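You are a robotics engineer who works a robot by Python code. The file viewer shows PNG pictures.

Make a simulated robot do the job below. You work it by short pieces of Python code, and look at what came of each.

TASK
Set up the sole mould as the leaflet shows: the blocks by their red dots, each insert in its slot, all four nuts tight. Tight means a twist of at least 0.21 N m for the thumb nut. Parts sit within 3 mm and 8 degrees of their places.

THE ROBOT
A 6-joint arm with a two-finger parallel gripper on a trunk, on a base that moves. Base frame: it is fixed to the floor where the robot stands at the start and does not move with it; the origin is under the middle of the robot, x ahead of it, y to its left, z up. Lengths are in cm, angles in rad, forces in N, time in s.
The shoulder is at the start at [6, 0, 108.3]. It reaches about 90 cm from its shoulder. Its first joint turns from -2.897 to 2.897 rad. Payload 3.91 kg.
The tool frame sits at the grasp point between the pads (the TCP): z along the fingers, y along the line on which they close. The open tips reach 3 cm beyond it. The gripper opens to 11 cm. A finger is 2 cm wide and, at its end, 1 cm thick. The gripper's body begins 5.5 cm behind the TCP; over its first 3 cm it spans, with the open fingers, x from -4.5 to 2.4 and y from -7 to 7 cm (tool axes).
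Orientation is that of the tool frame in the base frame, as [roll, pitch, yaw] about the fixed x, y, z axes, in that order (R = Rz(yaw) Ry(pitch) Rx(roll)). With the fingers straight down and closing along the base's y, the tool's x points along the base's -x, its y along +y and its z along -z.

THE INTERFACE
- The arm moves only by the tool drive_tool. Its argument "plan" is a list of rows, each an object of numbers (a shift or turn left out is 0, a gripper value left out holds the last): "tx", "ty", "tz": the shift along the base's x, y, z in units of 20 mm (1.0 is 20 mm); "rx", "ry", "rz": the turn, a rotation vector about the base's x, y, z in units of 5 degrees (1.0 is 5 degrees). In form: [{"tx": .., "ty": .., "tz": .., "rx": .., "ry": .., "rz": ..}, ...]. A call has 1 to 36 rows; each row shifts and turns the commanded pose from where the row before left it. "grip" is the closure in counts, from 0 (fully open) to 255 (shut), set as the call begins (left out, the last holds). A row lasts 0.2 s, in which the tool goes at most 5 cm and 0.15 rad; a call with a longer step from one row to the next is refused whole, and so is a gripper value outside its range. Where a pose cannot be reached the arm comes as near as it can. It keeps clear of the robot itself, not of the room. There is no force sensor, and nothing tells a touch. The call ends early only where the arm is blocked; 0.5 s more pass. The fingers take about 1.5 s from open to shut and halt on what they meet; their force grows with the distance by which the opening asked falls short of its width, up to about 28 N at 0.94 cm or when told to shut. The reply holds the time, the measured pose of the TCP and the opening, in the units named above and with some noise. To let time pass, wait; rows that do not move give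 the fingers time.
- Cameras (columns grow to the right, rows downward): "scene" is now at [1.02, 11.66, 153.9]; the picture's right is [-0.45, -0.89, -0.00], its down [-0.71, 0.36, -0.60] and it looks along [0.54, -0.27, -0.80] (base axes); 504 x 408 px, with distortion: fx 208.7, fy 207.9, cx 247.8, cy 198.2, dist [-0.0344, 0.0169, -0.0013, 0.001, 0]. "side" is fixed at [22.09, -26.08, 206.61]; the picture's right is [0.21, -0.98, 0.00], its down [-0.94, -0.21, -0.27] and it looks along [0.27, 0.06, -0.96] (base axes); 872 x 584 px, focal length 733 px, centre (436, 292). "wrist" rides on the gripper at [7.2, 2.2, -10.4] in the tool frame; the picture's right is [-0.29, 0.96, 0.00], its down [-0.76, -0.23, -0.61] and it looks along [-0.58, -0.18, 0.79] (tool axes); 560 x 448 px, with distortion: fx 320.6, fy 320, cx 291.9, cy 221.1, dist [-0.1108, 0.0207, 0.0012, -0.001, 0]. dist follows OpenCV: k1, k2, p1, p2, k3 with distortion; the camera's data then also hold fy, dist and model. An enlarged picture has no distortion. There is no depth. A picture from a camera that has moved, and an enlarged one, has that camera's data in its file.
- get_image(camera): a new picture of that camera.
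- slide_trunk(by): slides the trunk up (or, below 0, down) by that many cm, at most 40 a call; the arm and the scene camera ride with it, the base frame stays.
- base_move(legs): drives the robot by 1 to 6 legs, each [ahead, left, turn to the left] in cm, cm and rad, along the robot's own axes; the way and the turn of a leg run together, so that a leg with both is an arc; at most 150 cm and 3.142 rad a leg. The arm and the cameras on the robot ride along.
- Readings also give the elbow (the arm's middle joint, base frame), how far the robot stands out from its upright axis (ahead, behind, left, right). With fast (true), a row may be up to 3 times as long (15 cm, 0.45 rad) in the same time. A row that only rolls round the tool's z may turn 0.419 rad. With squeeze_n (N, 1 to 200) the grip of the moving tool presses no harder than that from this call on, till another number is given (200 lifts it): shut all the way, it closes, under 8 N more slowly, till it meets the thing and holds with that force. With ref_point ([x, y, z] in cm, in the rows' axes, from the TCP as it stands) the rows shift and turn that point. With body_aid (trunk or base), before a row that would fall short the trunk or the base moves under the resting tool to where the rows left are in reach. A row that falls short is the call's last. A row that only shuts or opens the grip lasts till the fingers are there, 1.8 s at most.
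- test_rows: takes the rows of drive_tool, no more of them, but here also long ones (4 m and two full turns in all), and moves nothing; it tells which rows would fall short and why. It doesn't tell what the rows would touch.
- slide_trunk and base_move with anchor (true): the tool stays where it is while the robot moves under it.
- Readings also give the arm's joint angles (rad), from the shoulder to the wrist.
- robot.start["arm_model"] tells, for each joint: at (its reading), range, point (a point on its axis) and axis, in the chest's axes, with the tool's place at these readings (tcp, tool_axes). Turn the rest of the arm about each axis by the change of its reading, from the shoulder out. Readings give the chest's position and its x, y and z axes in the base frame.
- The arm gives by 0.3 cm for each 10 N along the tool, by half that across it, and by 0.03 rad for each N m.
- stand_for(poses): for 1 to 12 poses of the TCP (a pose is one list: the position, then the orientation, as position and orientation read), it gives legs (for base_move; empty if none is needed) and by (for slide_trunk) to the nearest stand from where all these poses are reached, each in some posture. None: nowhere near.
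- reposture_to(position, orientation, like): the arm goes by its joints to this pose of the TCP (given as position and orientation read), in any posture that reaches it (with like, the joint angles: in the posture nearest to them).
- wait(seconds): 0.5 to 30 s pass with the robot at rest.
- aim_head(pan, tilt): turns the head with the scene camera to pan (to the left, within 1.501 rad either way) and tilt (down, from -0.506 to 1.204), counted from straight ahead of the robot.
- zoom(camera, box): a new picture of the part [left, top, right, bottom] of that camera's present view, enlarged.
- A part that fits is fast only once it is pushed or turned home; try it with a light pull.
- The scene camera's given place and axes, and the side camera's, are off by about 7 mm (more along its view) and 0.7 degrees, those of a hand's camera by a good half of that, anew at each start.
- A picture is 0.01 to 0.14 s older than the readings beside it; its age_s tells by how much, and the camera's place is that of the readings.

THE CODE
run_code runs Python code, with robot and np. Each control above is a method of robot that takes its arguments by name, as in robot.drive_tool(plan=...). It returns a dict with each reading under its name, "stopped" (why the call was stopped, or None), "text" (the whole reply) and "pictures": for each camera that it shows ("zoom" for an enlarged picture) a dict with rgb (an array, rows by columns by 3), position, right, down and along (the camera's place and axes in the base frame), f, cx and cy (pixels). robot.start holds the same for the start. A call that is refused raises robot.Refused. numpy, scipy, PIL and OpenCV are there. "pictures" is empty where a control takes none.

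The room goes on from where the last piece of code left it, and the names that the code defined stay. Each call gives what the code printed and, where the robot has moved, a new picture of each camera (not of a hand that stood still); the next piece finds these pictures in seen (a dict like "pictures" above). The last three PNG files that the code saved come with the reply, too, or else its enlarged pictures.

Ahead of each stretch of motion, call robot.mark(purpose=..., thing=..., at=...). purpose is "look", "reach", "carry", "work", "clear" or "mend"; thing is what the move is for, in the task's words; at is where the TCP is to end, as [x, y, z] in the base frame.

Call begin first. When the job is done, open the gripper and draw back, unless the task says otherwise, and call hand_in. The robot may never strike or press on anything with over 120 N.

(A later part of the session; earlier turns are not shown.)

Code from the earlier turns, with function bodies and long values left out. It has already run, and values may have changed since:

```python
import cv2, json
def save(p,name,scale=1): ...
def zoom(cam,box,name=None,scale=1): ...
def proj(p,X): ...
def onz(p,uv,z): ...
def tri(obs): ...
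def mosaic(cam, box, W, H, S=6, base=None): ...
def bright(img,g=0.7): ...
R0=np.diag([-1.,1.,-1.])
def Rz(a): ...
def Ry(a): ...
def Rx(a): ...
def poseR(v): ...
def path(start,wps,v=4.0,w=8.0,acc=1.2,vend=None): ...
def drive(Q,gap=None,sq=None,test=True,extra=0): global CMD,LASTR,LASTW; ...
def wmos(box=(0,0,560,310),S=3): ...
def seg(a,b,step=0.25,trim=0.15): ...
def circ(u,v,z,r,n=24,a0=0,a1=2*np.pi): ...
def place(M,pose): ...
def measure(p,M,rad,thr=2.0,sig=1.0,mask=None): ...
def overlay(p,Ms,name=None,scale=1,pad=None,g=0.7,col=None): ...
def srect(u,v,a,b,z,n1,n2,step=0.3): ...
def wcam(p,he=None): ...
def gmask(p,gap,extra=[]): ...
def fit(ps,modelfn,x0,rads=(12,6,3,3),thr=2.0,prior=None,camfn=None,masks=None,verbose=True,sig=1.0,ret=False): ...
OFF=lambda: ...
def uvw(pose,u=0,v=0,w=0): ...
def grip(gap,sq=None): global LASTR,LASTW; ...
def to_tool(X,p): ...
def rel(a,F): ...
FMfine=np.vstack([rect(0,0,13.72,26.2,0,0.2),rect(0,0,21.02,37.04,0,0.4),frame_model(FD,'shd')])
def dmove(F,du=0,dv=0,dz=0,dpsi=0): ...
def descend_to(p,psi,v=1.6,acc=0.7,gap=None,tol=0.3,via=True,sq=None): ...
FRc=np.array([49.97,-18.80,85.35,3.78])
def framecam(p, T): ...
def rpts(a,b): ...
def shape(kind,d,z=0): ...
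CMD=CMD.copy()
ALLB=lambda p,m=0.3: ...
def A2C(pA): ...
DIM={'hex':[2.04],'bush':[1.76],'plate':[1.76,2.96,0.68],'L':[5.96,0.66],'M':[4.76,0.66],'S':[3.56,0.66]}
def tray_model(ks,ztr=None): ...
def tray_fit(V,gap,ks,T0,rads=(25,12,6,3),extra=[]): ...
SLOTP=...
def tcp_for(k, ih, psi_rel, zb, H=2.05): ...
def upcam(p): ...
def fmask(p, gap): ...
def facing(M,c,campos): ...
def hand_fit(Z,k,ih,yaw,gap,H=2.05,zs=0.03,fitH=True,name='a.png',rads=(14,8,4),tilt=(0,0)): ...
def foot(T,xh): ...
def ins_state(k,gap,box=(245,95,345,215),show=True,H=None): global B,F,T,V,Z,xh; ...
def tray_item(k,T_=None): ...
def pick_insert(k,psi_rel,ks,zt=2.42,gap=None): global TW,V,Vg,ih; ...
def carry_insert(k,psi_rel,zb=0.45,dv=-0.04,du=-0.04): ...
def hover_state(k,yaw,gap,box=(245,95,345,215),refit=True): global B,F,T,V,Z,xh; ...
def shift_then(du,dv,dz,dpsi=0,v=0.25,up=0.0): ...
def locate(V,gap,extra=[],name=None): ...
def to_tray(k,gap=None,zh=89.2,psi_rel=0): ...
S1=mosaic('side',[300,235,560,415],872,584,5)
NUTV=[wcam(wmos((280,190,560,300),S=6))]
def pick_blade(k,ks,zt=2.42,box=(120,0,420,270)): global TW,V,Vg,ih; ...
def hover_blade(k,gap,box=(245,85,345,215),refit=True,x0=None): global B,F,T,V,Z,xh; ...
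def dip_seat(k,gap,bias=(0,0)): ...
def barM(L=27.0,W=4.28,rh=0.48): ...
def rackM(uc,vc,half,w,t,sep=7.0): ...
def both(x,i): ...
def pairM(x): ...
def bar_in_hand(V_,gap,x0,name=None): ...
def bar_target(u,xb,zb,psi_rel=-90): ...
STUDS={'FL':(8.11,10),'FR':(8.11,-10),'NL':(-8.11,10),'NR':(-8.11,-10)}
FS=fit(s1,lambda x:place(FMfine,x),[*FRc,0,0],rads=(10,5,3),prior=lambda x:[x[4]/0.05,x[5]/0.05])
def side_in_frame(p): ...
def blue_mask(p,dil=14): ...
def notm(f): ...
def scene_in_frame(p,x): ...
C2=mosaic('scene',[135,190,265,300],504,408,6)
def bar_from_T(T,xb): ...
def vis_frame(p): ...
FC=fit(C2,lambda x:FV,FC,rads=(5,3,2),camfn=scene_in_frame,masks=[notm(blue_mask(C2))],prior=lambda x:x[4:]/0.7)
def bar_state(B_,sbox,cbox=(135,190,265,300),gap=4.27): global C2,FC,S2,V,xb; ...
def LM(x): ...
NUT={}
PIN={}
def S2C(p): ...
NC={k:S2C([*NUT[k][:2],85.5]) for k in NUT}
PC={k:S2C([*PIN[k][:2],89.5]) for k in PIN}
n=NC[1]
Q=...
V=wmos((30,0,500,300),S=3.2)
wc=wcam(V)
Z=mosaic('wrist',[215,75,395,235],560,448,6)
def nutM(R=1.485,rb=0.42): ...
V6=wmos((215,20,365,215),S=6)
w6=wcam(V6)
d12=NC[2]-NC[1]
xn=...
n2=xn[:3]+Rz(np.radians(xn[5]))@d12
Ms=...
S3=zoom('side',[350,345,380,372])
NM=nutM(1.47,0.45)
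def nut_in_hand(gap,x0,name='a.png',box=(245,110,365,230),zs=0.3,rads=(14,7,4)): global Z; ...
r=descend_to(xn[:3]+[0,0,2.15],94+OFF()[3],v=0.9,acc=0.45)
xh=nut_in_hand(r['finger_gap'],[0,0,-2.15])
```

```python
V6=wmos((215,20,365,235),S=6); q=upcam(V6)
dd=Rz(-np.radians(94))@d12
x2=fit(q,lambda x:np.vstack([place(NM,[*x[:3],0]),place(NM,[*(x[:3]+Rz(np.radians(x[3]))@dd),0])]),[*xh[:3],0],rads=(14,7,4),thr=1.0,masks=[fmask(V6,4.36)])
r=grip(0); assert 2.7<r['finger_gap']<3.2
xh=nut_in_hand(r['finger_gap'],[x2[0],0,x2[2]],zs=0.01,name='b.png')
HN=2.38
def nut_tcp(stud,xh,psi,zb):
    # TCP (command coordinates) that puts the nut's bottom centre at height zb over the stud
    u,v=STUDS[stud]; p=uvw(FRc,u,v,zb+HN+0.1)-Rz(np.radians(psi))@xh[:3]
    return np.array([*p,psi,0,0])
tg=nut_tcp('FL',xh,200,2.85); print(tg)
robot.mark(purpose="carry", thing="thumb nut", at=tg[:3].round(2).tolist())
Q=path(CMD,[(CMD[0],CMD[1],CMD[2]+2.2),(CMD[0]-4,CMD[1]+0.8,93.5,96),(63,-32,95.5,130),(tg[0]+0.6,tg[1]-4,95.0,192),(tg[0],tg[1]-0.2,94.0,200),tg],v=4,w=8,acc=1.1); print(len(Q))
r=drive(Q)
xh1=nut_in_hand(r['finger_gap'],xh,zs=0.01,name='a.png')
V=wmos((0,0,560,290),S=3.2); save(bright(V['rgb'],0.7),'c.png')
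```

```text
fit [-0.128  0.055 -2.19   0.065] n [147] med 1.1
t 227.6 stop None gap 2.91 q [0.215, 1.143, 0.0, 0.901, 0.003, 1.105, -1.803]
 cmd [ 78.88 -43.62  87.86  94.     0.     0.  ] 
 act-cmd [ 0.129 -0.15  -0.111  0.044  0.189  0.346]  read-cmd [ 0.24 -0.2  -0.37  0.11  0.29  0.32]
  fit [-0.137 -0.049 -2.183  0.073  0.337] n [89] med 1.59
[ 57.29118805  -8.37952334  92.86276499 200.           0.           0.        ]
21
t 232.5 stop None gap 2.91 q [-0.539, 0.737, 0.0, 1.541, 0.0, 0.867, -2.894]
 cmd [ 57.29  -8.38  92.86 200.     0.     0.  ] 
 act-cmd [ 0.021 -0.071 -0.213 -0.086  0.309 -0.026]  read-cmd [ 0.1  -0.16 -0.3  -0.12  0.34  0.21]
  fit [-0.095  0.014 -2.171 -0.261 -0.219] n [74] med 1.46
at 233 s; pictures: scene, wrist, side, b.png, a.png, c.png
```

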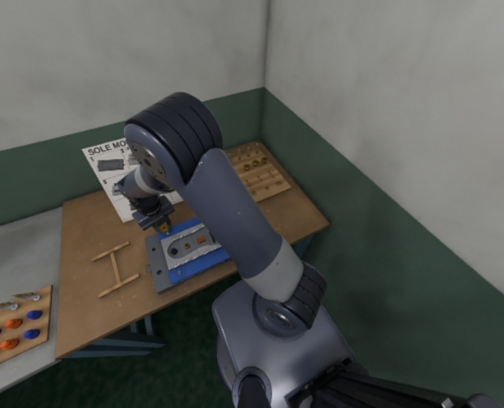

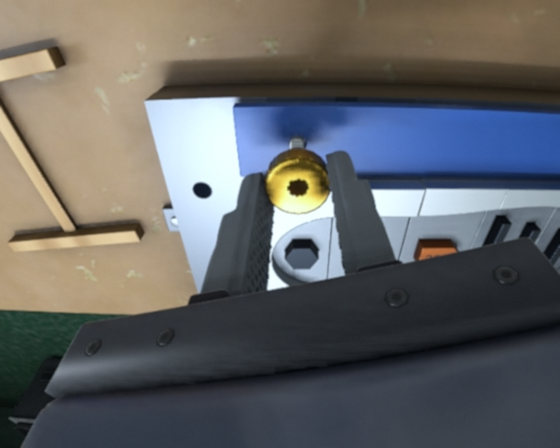

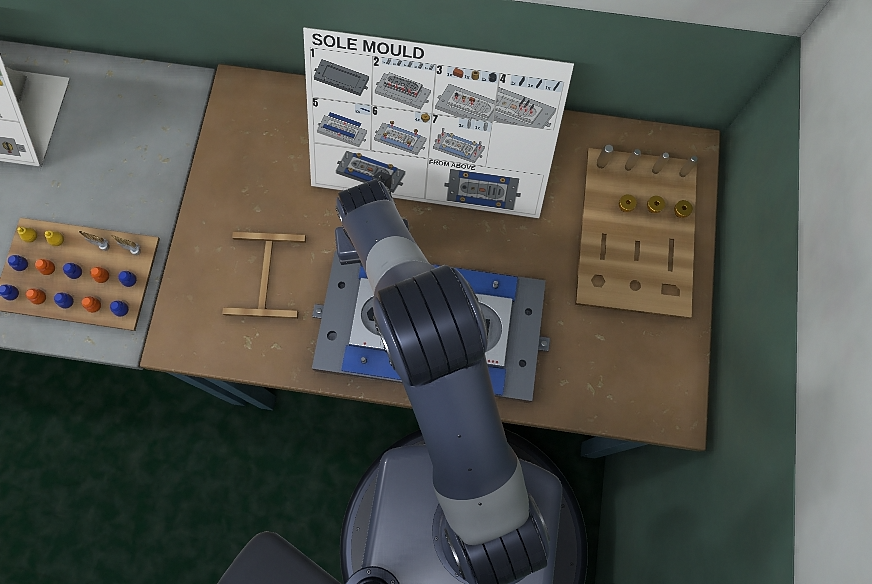

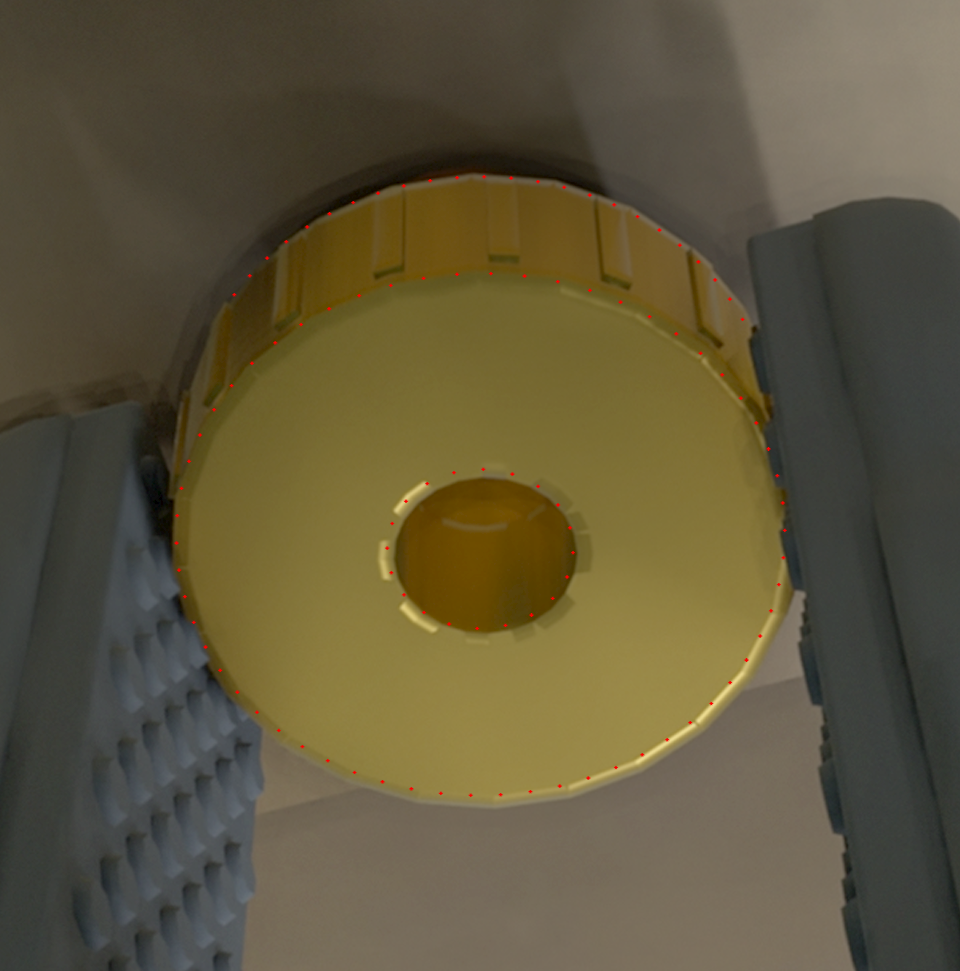

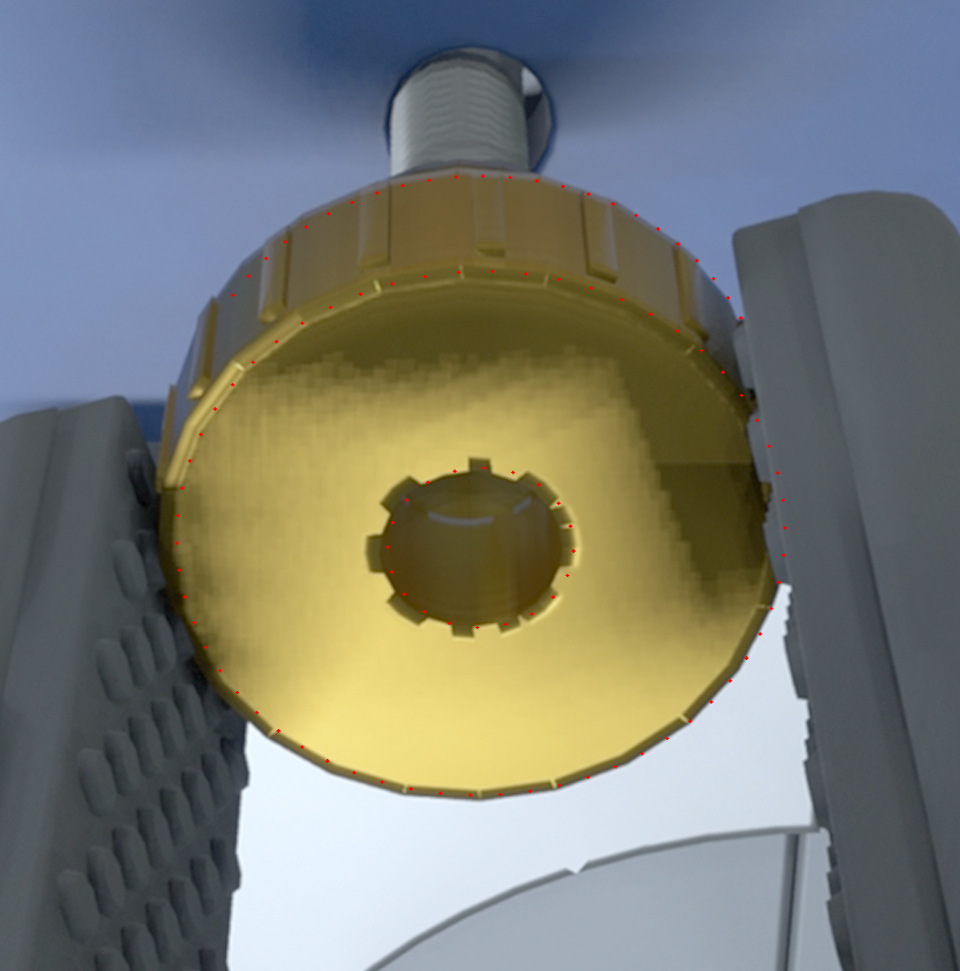

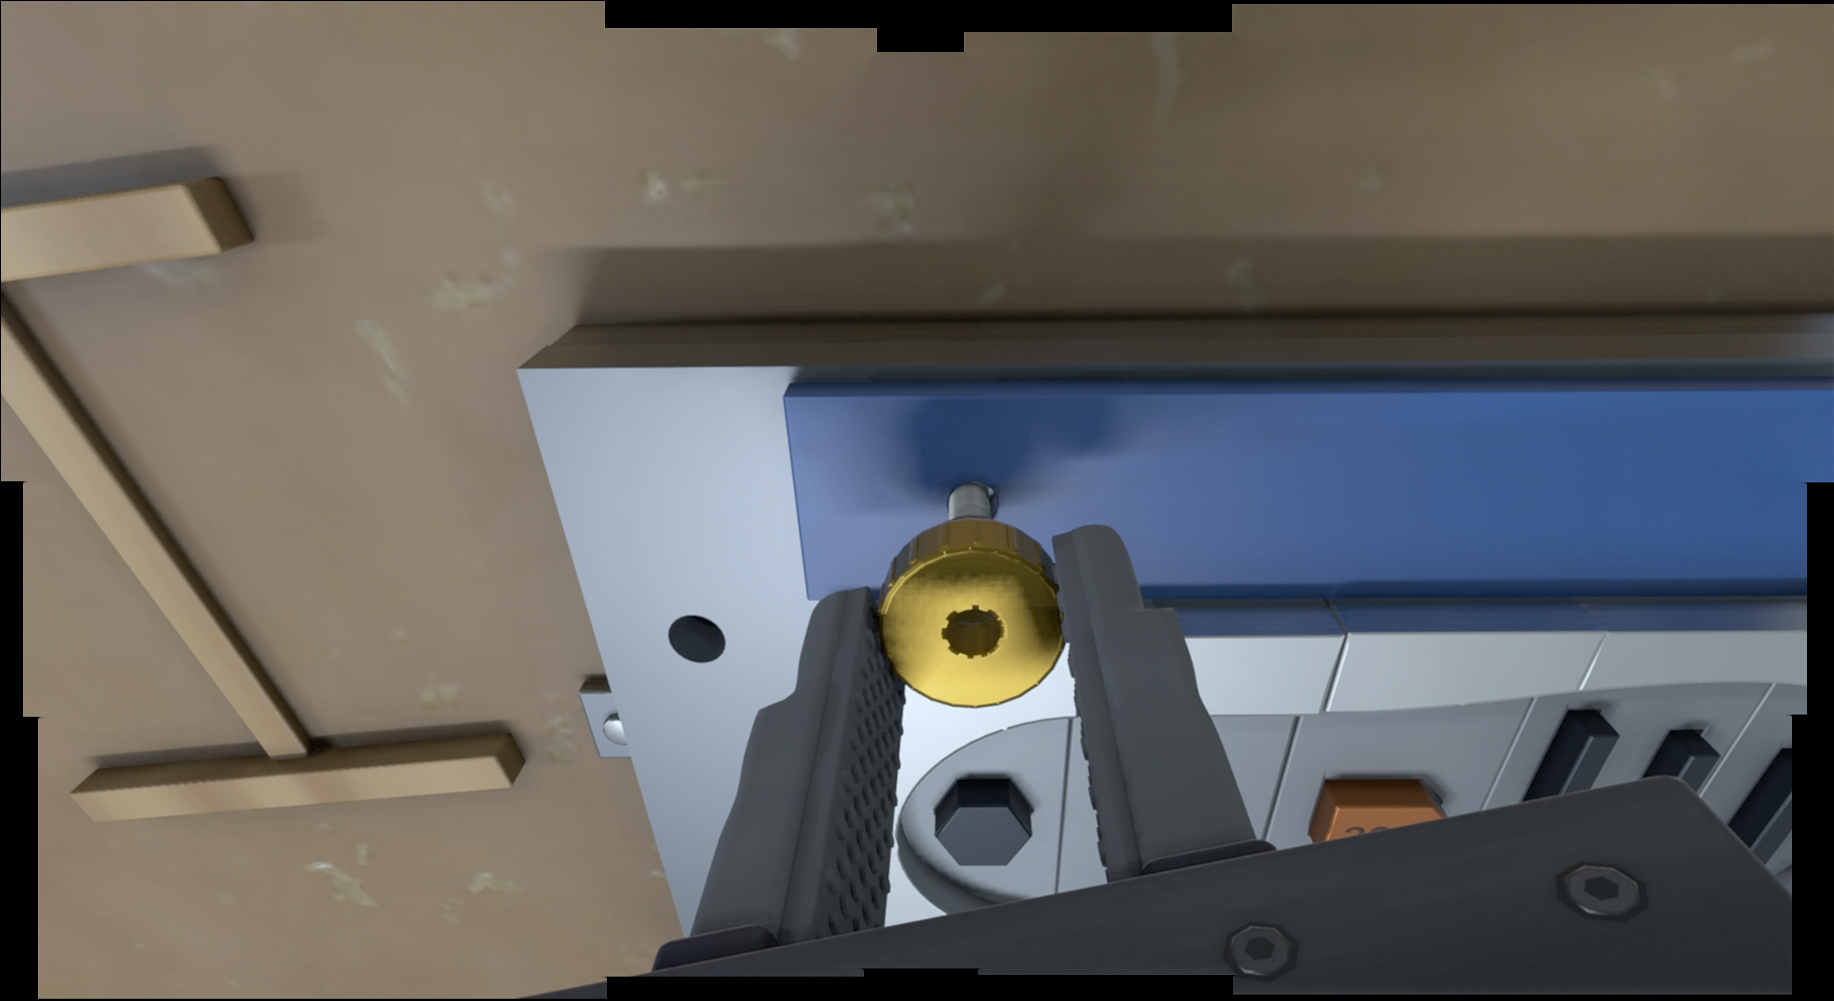

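```python
sf=side_in_frame(S1)
# red dots on the blocks, from the calibrated side picture
a=S1['rgb'].astype(int); m=((a[...,0]>a[...,1]+45)&(a[...,0]>a[...,2]+45)&(np.abs(a[...,1]-a[...,2])<18)).astype(np.uint8)
n_,lab,st,cen=cv2.connectedComponentsWithStats(m)
DOTS=[]
for i in range(1,n_):
    if 60<st[i,4]<250:
        X=onz(sf,cen[i],2.0)
        if -6<X[0]<-4: DOTS.append(fit(sf,lambda x:circ(x[0],x[1],2.0,x[2],16),[X[0],X[1],0.2],rads=(2,2),verbose=False))
DOTS=np.array(DOTS); print(DOTS.round(3))
INS={}
for k,z in(('hex',1.76),('bush',1.76),('plate',1.76)):
    INS[k]=fit(sf,lambda x:place(shape(k,DIM[k]),[x[0],x[1],z-0.02,x[2]]),[*SLOTP[k],0],rads=(4,2),prior=lambda x:[x[2]/(0.01 if k=='bush' else 3)])
BARS={'F':np.array([8.036,-0.073,0.8,-90.206]),'N':np.array([-8.13,-0.01,0.8,-90.287])}
Bout=srect(0,0,27,4.28,0,60,12,0.6)
def outer_frame():
    keep=~((np.abs(FMfine[:,0])<10.3)&(np.abs(FMfine[:,1])<13.8))
    return FMfine[keep]
OF=outer_frame()
BOXES=[((-5.75,-13.0,0),(5.75,12.78,0.98))]+[((min(s*4.6,s*5.75),-13.0,0),(max(s*4.6,s*5.75),12.78,1.97)) for s in(-1,1)]+[((min(s*6.0,s*10.15),-13.45,0),(max(s*6.0,s*10.15),13.4,0.76)) for s in(-1,1)]+[((-5.75,12.0,0),(5.75,12.78,1.97)),((-5.75,-13.0,0),(5.75,-12.2,1.97))]
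EXTRA_BOX=[]
def visible(M,cam,boxes):
    P=M[:,:3]; D=cam-P; ok=np.ones(len(P),bool)
    for lo,hi in boxes:
        with np.errstate(divide='ignore',invalid='ignore'):
            t0=(np.array(lo)-P)/D; t1=(np.array(hi)-P)/D
        tn=np.minimum(t0,t1).max(1); tf=np.maximum(t0,t1).min(1)
        ok&=~((tf>np.maximum(tn,0.003))&(tn<1))
    return ok
def mould_model():
    return np.vstack([OF]+[circ(d[0],d[1],2.0,d[2],10) for d in DOTS]+[place(shape(k,DIM[k]),[x[0],x[1],1.74,x[2]])[::2] for k,x in INS.items()]+[place(Bout,b) for b in BARS.values()])
def locate2(V,gap,held=None,name=None,T0=None):
    Tc=np.array([*rel(CMD,FRc),CMD[4],CMD[5]]); o=OFF(); Ta=Tc+np.array([*(Rz(-np.radians(FRc[3]))@o[:3]),*o[3:]])+np.array([-0.03,0,0.05,0,0.1,-0.2])
    mk=gmask(V,gap,[] if held is None else [held]); cf=lambda p,x:framecam(p,x); best=None
    M=mould_model(); M=M[visible(M,framecam(V,Ta)['position'],BOXES+EXTRA_BOX)]
    for T0_ in ([Ta,Tc+np.array([0,0,-0.1,0,0.3,-0.2])] if T0 is None else [T0]):
        pr=lambda x:(x-T0_)/np.array([0.15,0.15,0.15,0.3,0.3,0.3])
        x=fit(V,lambda x:M,T0_,rads=(16,9,5,3),camfn=cf,masks=[mk],prior=pr,thr=1.3,verbose=False)
        pt,n,ok=measure(cf(V,x),M,3,1.2,mask=mk); e=np.abs(((proj(cf(V,x),M[:,:3])-pt)*n).sum(1)); sc=int((ok&(e<0.8)).sum())
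        if best is None or sc>best[0]: best=(sc,x,int(ok.sum()))
    print('  tool',best[1].round(3),'inliers',best[0],'of',best[2],' true-cmd',(best[1]-Tc).round(3))
    if name: overlay(framecam(V,best[1]),[M],name,0.8)
    return best[1]
NUTHULL=[(x,y,z) for x in(-1.8,1.8) for y in(-1.7,1.7) for z in(2.0,3.3)]
T=locate2(V,2.91,NUTHULL,'a.png')
NM2=np.vstack([circ(0,0,-0.02,1.49,36,np.radians(-17-80),np.radians(-17+80)),circ(0,0,-0.98,1.49,30,np.radians(163-60),np.radians(163+60)),circ(0,0,-0.02,0.425,24)])
def nut_fit(Z,gap,x0,zs=0.01,name=None,rads=(12,6,3)):
    q=upcam(Z)
    x=fit(q,lambda x:place(NM2,[*x[:3],0,x[3],x[4]]),[*x0[:3],0,0],rads=rads,masks=[fmask(Z,gap)],thr=1.0,prior=lambda x:[(x[2]-x0[2])/zs,x[3]/0.2,x[4]/0.2])
    if name: overlay(q,[place(NM2,[*x[:3],0,x[3],x[4]])],name,1.4,pad=110,g=0.6)
    return x
xh=nut_fit(Z,2.91,[-0.13,-0.02,-2.18],zs=0.03)
def nut_world(T,xh):
    Rt_=poseR(T)@R0; top=T[:3]+Rt_@xh[:3]; ax=Rt_@Ry(np.radians(xh[3]))@Rx(np.radians(xh[4]))@[0,0,1]
    return top,top-HN*ax
top,bot=nut_world(T,xh); print('top',top.round(3),'bot',bot.round(3))
fc=framecam(Z,T)
overlay(fc,[circ(8.11,10,z,0.4,20) for z in(0.8,1.3)]+[circ(*top,1.49,40),circ(bot[0],bot[1],0.8,0.4,20)],'b.png',1.5,pad=80,g=0.6)
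C3=zoom('scene',[140,205,200,253]); save(bright(C3['rgb'],0.6),'c.png',2)
```

```text
[[ -5.404  10.235   0.211]
 [ -5.387   5.393   0.211]
 [ -5.388   4.74    0.211]
 [ -5.332   0.495   0.21 ]
 [ -5.333  -0.156   0.21 ]
 [ -5.334  -0.806   0.211]
 [ -5.346  -4.362   0.21 ]
 [ -5.346  -5.014   0.211]
 [ -5.347  -5.664   0.21 ]
 [ -5.347  -6.314   0.211]
 [ -5.315  -9.205   0.211]
 [ -5.316  -9.856   0.211]
 [ -5.316 -10.508   0.212]
 [ -5.315 -11.158   0.211]
 [ -5.314 -11.809   0.211]]
  fit [-0.075  9.691  0.352] n [35] med 0.41
  fit [-0.067  5.091 -0.   ] n [40] med 0.41
  fit [-0.018 -0.078  0.278] n [69] med 0.12
  tool [  7.647   9.868   7.081 195.899  -0.276  -0.803] inliers 192 of 241  true-cmd [-0.346 -0.047 -0.432 -0.321 -0.276 -0.803]
  fit [-0.15  -0.031 -2.082 -0.191  0.003] n [78] med 1.59
top [7.784 9.97  5.   ] bot [ 7.778 10.003  2.62 ]
at 233 s; pictures: a.png, b.png, c.png
```

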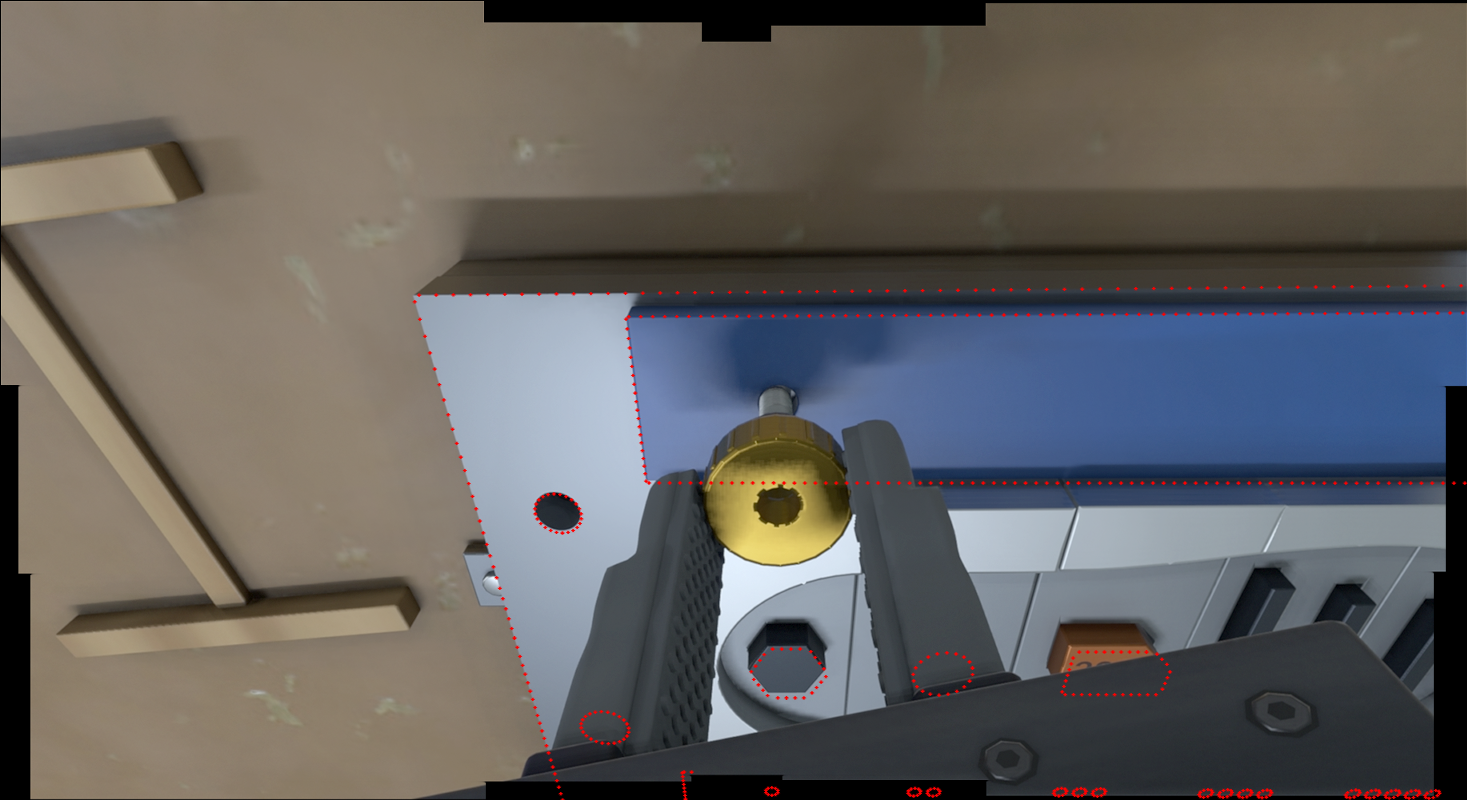

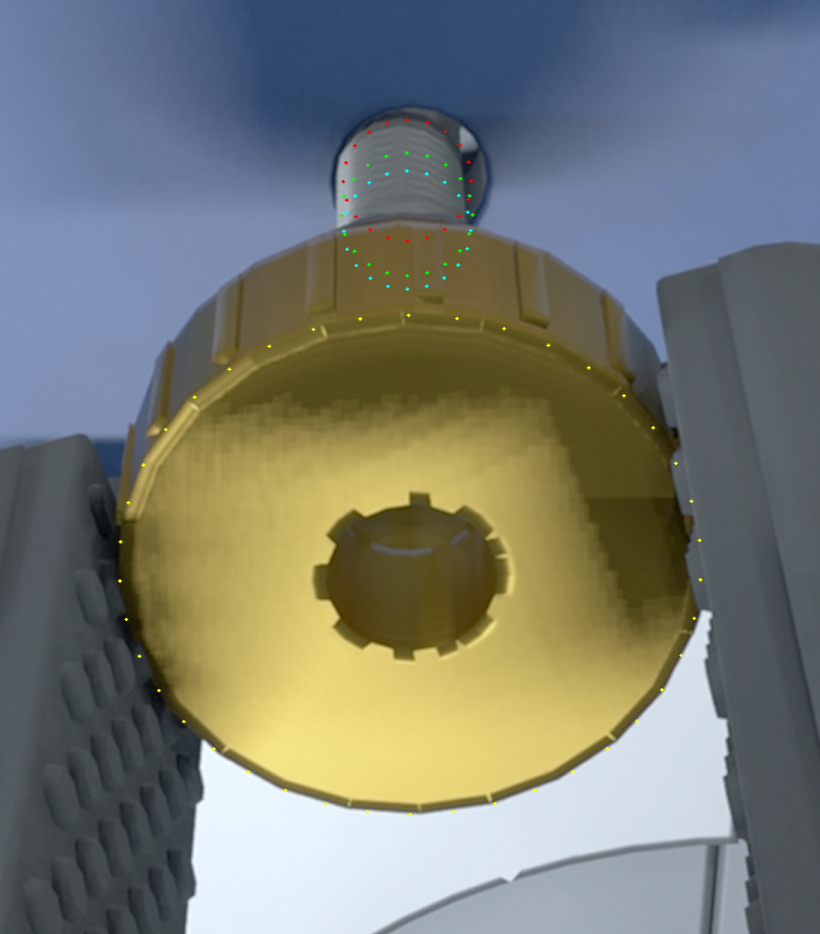

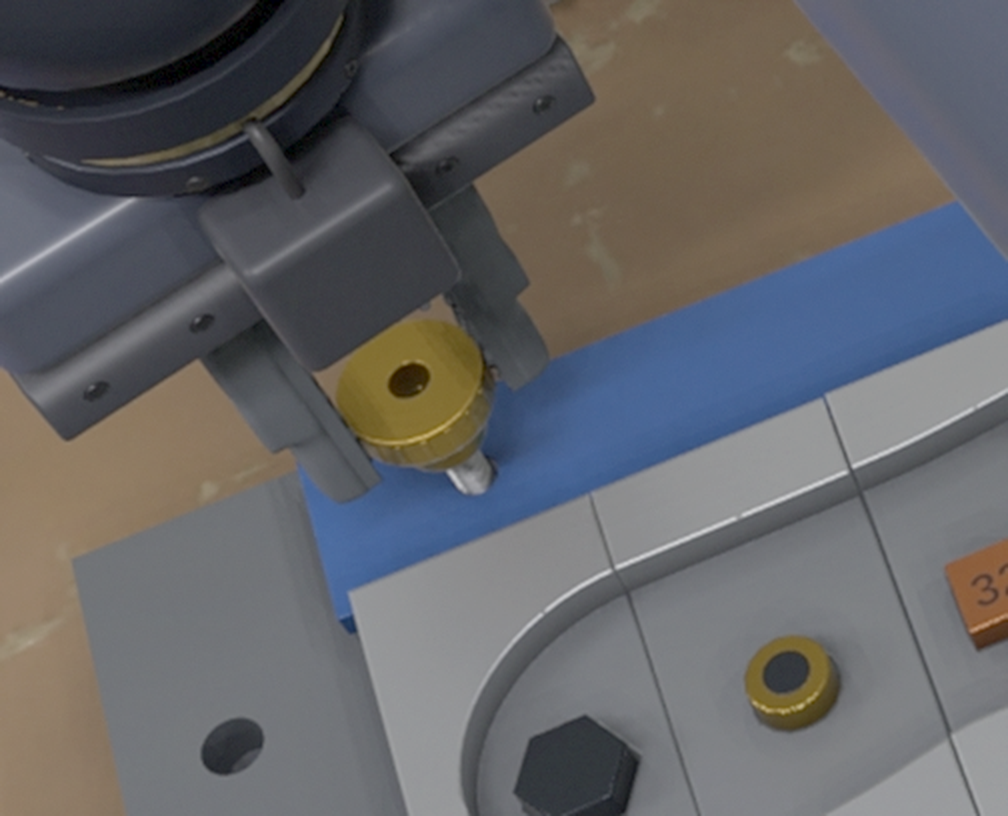

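```python
keep=np.ones(len(Bout),bool)
def bar_edges(k):
    M=place(Bout,BARS[k]); return M[np.abs(M[:,0])>6.3]
VB=(10.25,5.01,-0.16,-5.33,-10.5)
BLK=[]
for i,v in enumerate(VB):
    x=fit(sf,lambda x:place(np.vstack([seg((s*x[3],-2.3,0),(s*x[3],2.3,0),0.3) for s in(-1,1)]),[x[0],v,2.0,x[2]]),[0,v,0,5.8],rads=(5,3,2),prior=lambda x:[(x[1]-v)*10,x[2]/0.2],verbose=False)
    BLK.append(x); print(x.round(3))
ends=[fit(sf,lambda x:seg((-5.5,x[0]-5.5*x[1],2.0),(5.5,x[0]+5.5*x[1],2.0),0.4),[v,0],rads=(5,3,2)) for v in(12.83,-13.08)]
RIM=np.vstack([place(np.vstack([seg((s*x[3],-2.3,0),(s*x[3],2.3,0),0.5) for s in(-1,1)]),[x[0],v,2.0,x[2]]) for x,v in zip(BLK,VB)]+[seg((-5.5,x[0]-5.5*x[1],2.0),(5.5,x[0]+5.5*x[1],2.0),0.5) for x in ends])
def mould_model():
    return np.vstack([OF,RIM]+[circ(d[0],d[1],2.0,d[2],10) for d in DOTS]+[place(shape(k,DIM[k]),[x[0],x[1],1.74,x[2]]) for k,x in INS.items()]+[bar_edges(k) for k in BARS])
T=locate2(V,2.91,NUTHULL,'a.png')
xh=nut_fit(Z,2.91,[-0.13,-0.02,-2.18],zs=0.01)
top,bot=nut_world(T,xh); print('top',top.round(3),'bot',bot.round(3))
def scene_frame(box=(135,190,265,300)):
    global C2,FC
    C2=mosaic('scene',list(box),504,408,6); M=mould_model(); M=M[visible(M,scene_in_frame(C2,FC)['position'],BOXES+EXTRA_BOX)]
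    FC0=FC.copy()
    FC=fit(C2,lambda x:M,FC0,rads=(4,3,2),camfn=scene_in_frame,prior=lambda x:np.concatenate([x[4:]/0.3,(x[:3]-FC0[:3])/0.1]),thr=2.5)
    return scene_in_frame(C2,FC),M
cf2,M_=scene_frame()
xt_=fit(cf2,lambda x:np.vstack([circ(x[0],x[1],top[2],0.43,20),circ(x[0],x[1],top[2],1.49,30,np.radians(110),np.radians(300))]),top[:2],rads=(8,4,2),thr=1.5)
X,res=tri([(cf2,proj(cf2,np.array([*xt_,top[2]]))),(framecam(Z,T),proj(framecam(Z,T),top))]); print('triangulated',X.round(3),res)
overlay(cf2,[M_,circ(*X,1.49,30),circ(*X,0.43,12)],'b.png',1.5)
```

```text
[-0.071 10.25   0.084  5.773]
[-0.046  5.01   0.008  5.78 ]
[ 0.006 -0.16  -0.012  5.779]
[-0.005 -5.33   0.029  5.781]
[  0.035 -10.5     0.001   5.788]
  fit [12.824  0.003] n [27] med 0.02
  fit [-13.069  -0.003] n [27] med 0.06
  tool [  7.781   9.938   7.354 196.172   0.449   0.039] inliers 215 of 250  true-cmd [-0.212  0.023 -0.158 -0.048  0.449  0.039]
  fit [-0.104  0.012 -2.177 -0.055  0.021] n [58] med 0.85
top [7.868 9.949 5.176] bot [7.849 9.941 2.796]
  fit [ 50.764 -20.617  84.716   3.091  -0.328   0.033] n [645] med 0.25
  fit [ 8.005 10.017] n [50] med 0.15
triangulated [7.932 9.975 5.285] [np.float64(0.024212783254441754), np.float64(0.02421278325444536)]
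at 233 s; pictures: a.png, b.png
```

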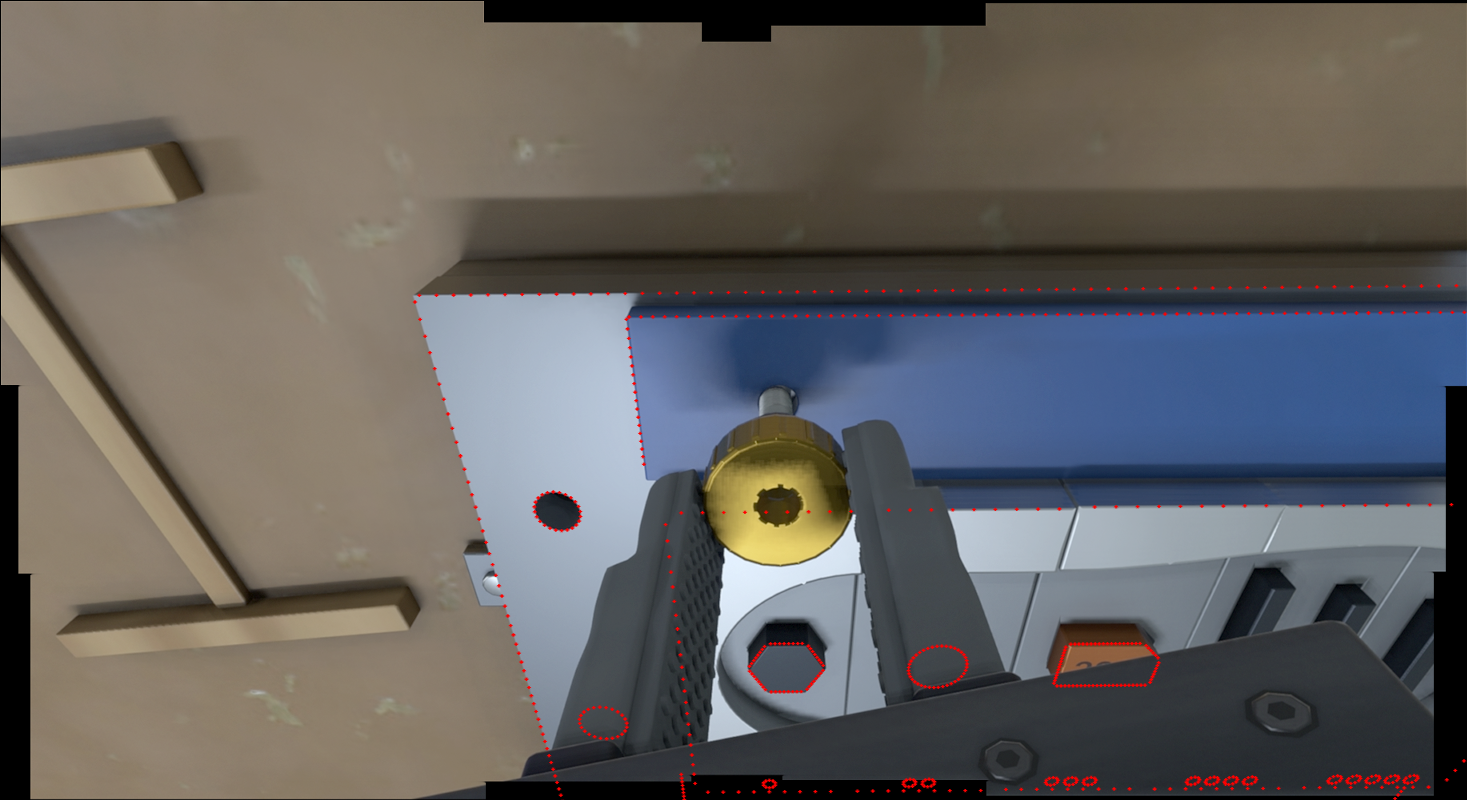

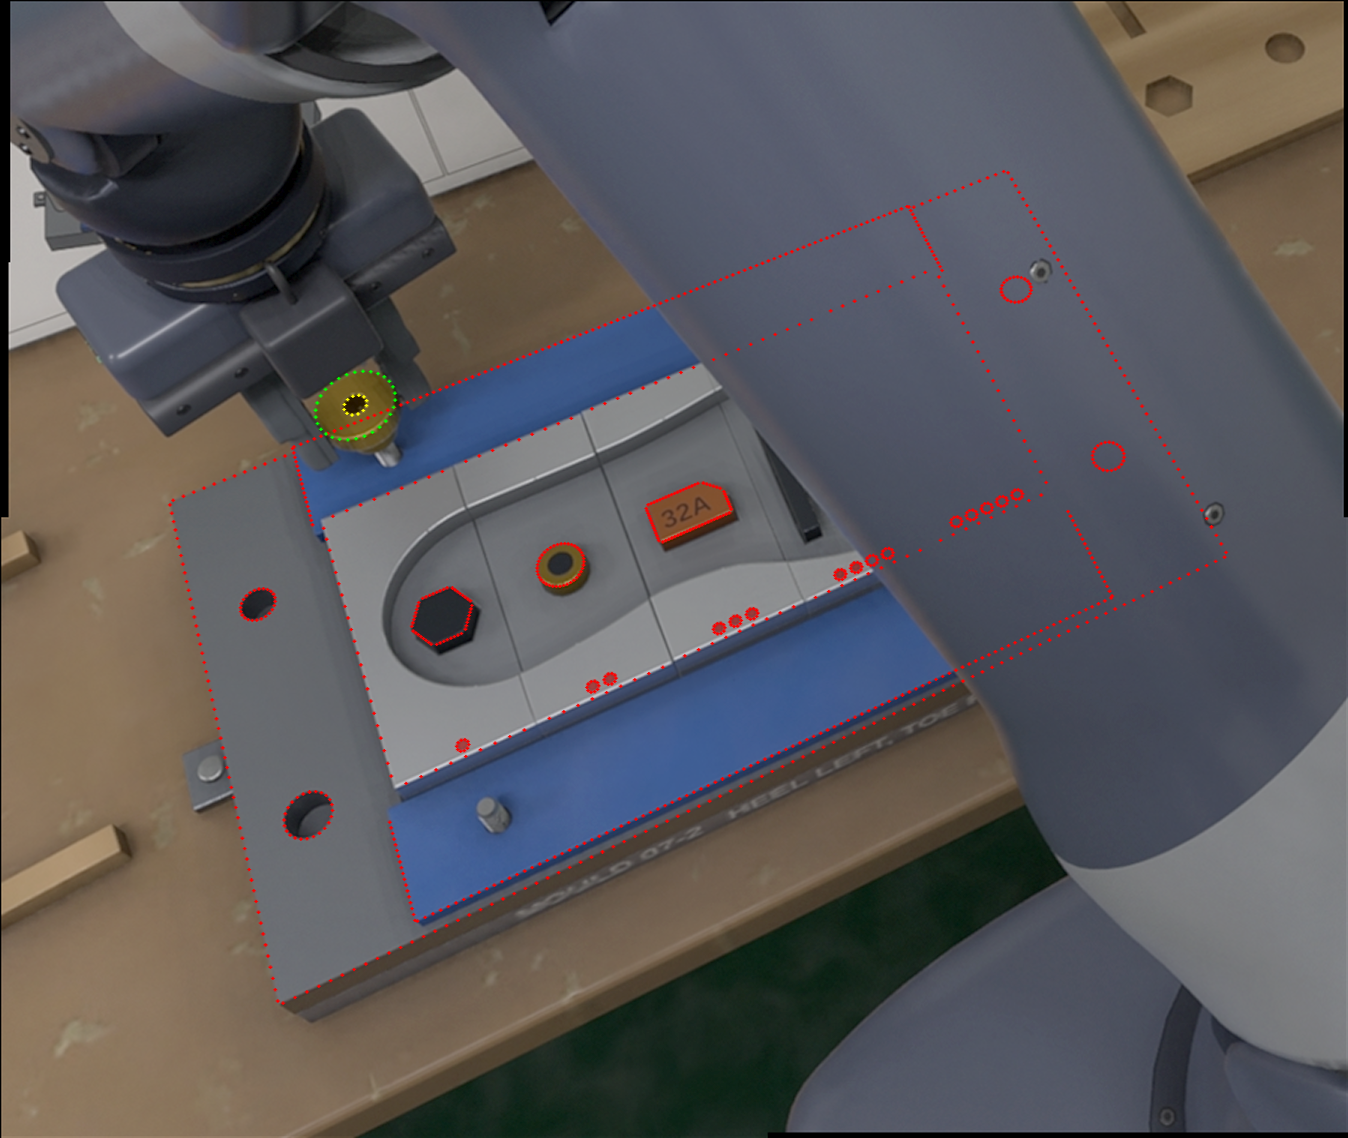

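```python
def nut_state(gap,xh0,name='a.png',scene=True,zs=0.01):
    global V,Z,T,xh,top,bot,X
    V=wmos((0,0,560,290),S=3.2); Z=mosaic('wrist',[245,110,365,230],560,448,6)
    T=locate2(V,gap,NUTHULL); xh=nut_fit(Z,gap,xh0,zs=zs,name=name)
    top,bot=nut_world(T,xh); print('top',top.round(3),'bot',bot.round(3)); X=top
    if scene:
        cf2,M_=scene_frame()
        xt_=fit(cf2,lambda x:np.vstack([circ(x[0],x[1],top[2],0.43,20),circ(x[0],x[1],top[2],1.49,30,np.radians(110),np.radians(300))]),top[:2],rads=(8,4,2),thr=1.5,verbose=False)
        X,res=tri([(cf2,proj(cf2,np.array([*xt_,top[2]]))),(framecam(Z,T),proj(framecam(Z,T),top))]); print('triangulated',X.round(3),np.round(res,3))
        overlay(cf2,[circ(*X,1.49,30),circ(*X,0.43,12)],'b.png',4,pad=70)
r=shift_then(0.19,0.03,-0.85,0,v=0.2)
XH=np.array([-0.13,0,-2.12])
nut_state(2.91,XH)
```

```text
t 234.6 stop None gap 2.91 q [-0.536, 0.754, 0.0, 1.531, 0.002, 0.86, -2.897]
 cmd [ 57.48  -8.34  92.01 200.     0.     0.  ] 
 act-cmd [ 0.206 -0.097  0.145 -0.147  0.279 -0.066]  read-cmd [ 0.36 -0.2   0.06 -0.12  0.34  0.09]
  tool [  8.16    9.826   6.848 196.18    0.484   0.012] inliers 199 of 235  true-cmd [-0.022 -0.119  0.185 -0.04   0.484  0.012]
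  fit [-0.131 -0.01  -2.109 -0.211 -0.076] n [67] med 1.08
top [8.266 9.867 4.738] bot [8.238 9.861 2.359]
  fit [ 50.744 -20.612  84.722   3.085  -0.325   0.026] n [645] med 0.26
triangulated [8.297 9.875 4.79 ] [0.007 0.007]
at 235 s; pictures: scene, wrist, side, a.png, b.png
```

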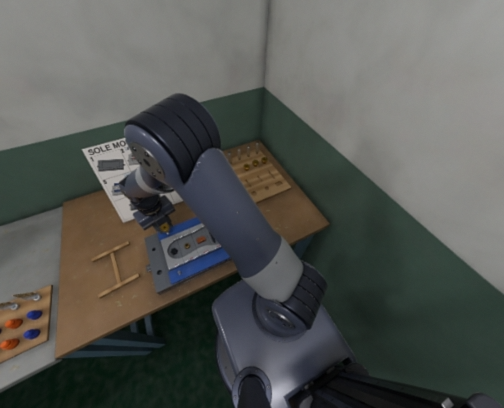

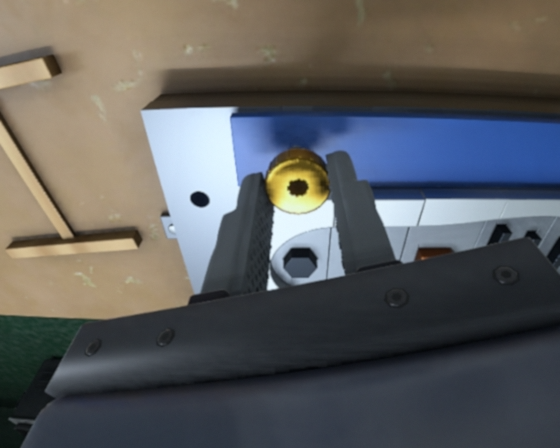

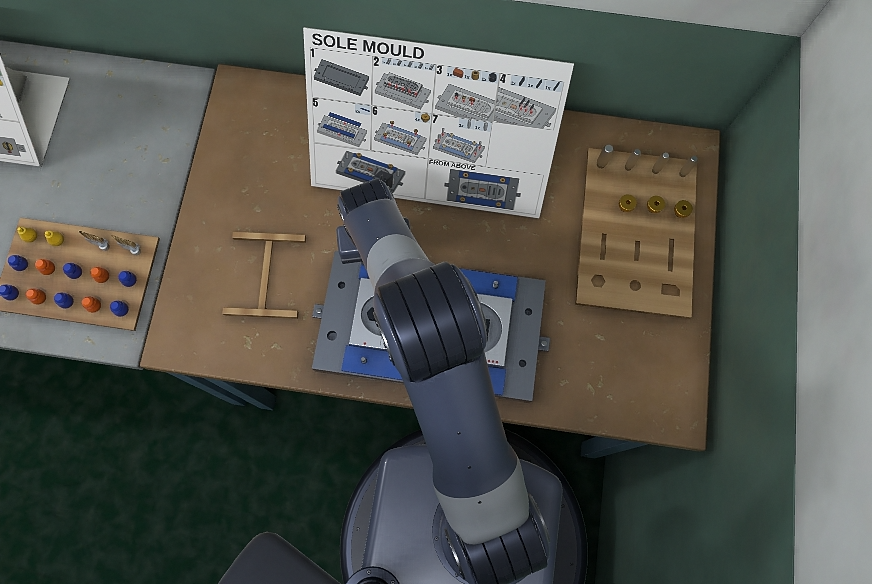

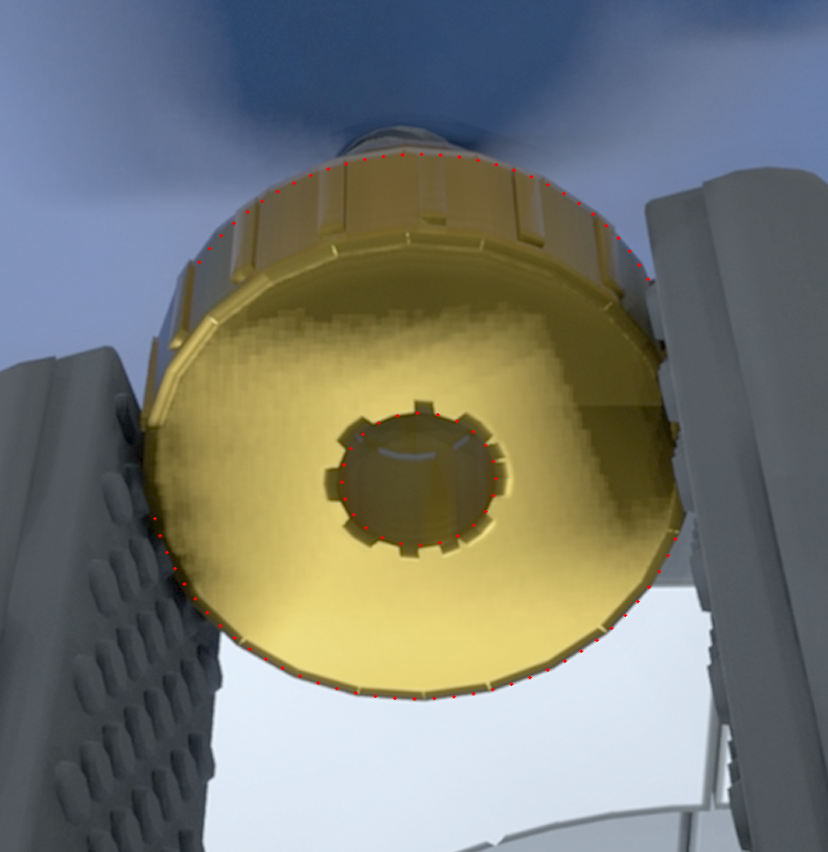

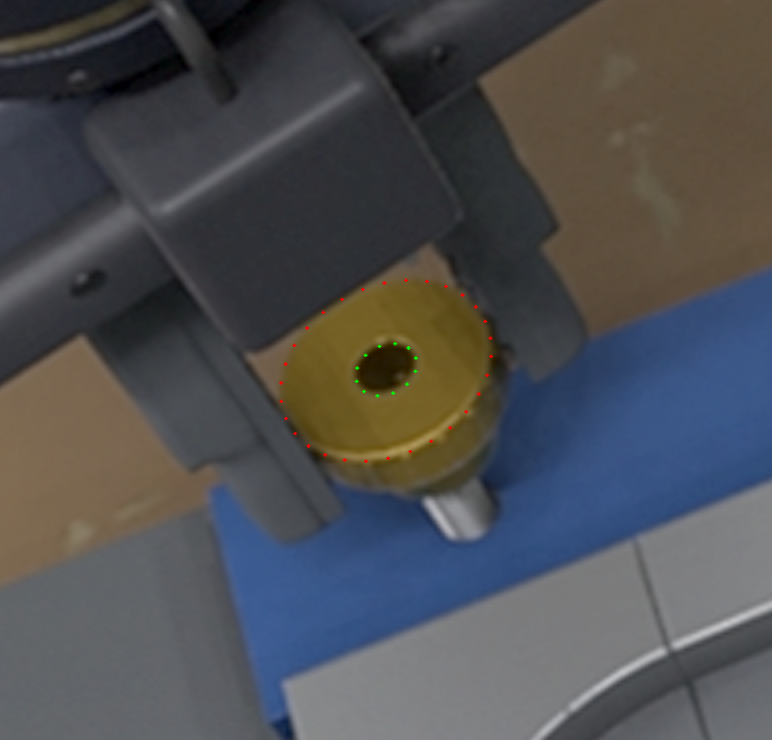

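```python
robot.mark(purpose="mend", thing="thumb nut", at=CMD[:3].round(2).tolist())
Q=path(CMD,[dmove(FRc,-0.01,0.01,0.24),dmove(FRc,-0.14,0.12,0.24)],v=0.08,acc=0.2)
r=drive(Q)
nut_state(2.91,XH)
```

```text
t 236.1 stop None gap 2.91 q [-0.539, 0.752, 0.0, 1.536, 0.0, 0.857, -2.892]
 cmd [ 57.33  -8.23  92.25 200.     0.     0.  ] 
 act-cmd [ 0.275 -0.261 -0.259  0.031  0.229  0.129]  read-cmd [ 0.22 -0.13 -0.4  -0.12  0.34  0.21]
  tool [  7.98    9.926   6.773 196.163   0.446   0.082] inliers 200 of 234  true-cmd [-0.062 -0.139 -0.13  -0.057  0.446  0.082]
  fit [-0.13  -0.007 -2.109 -0.185 -0.084] n [66] med 1.15
top [8.088 9.962 4.663] bot [8.063 9.955 2.283]
  fit [ 50.756 -20.6    84.718   3.089  -0.317   0.012] n [642] med 0.26
triangulated [8.118 9.975 4.713] [0.012 0.012]
at 236 s; pictures: scene, wrist, side, a.png, b.png
```

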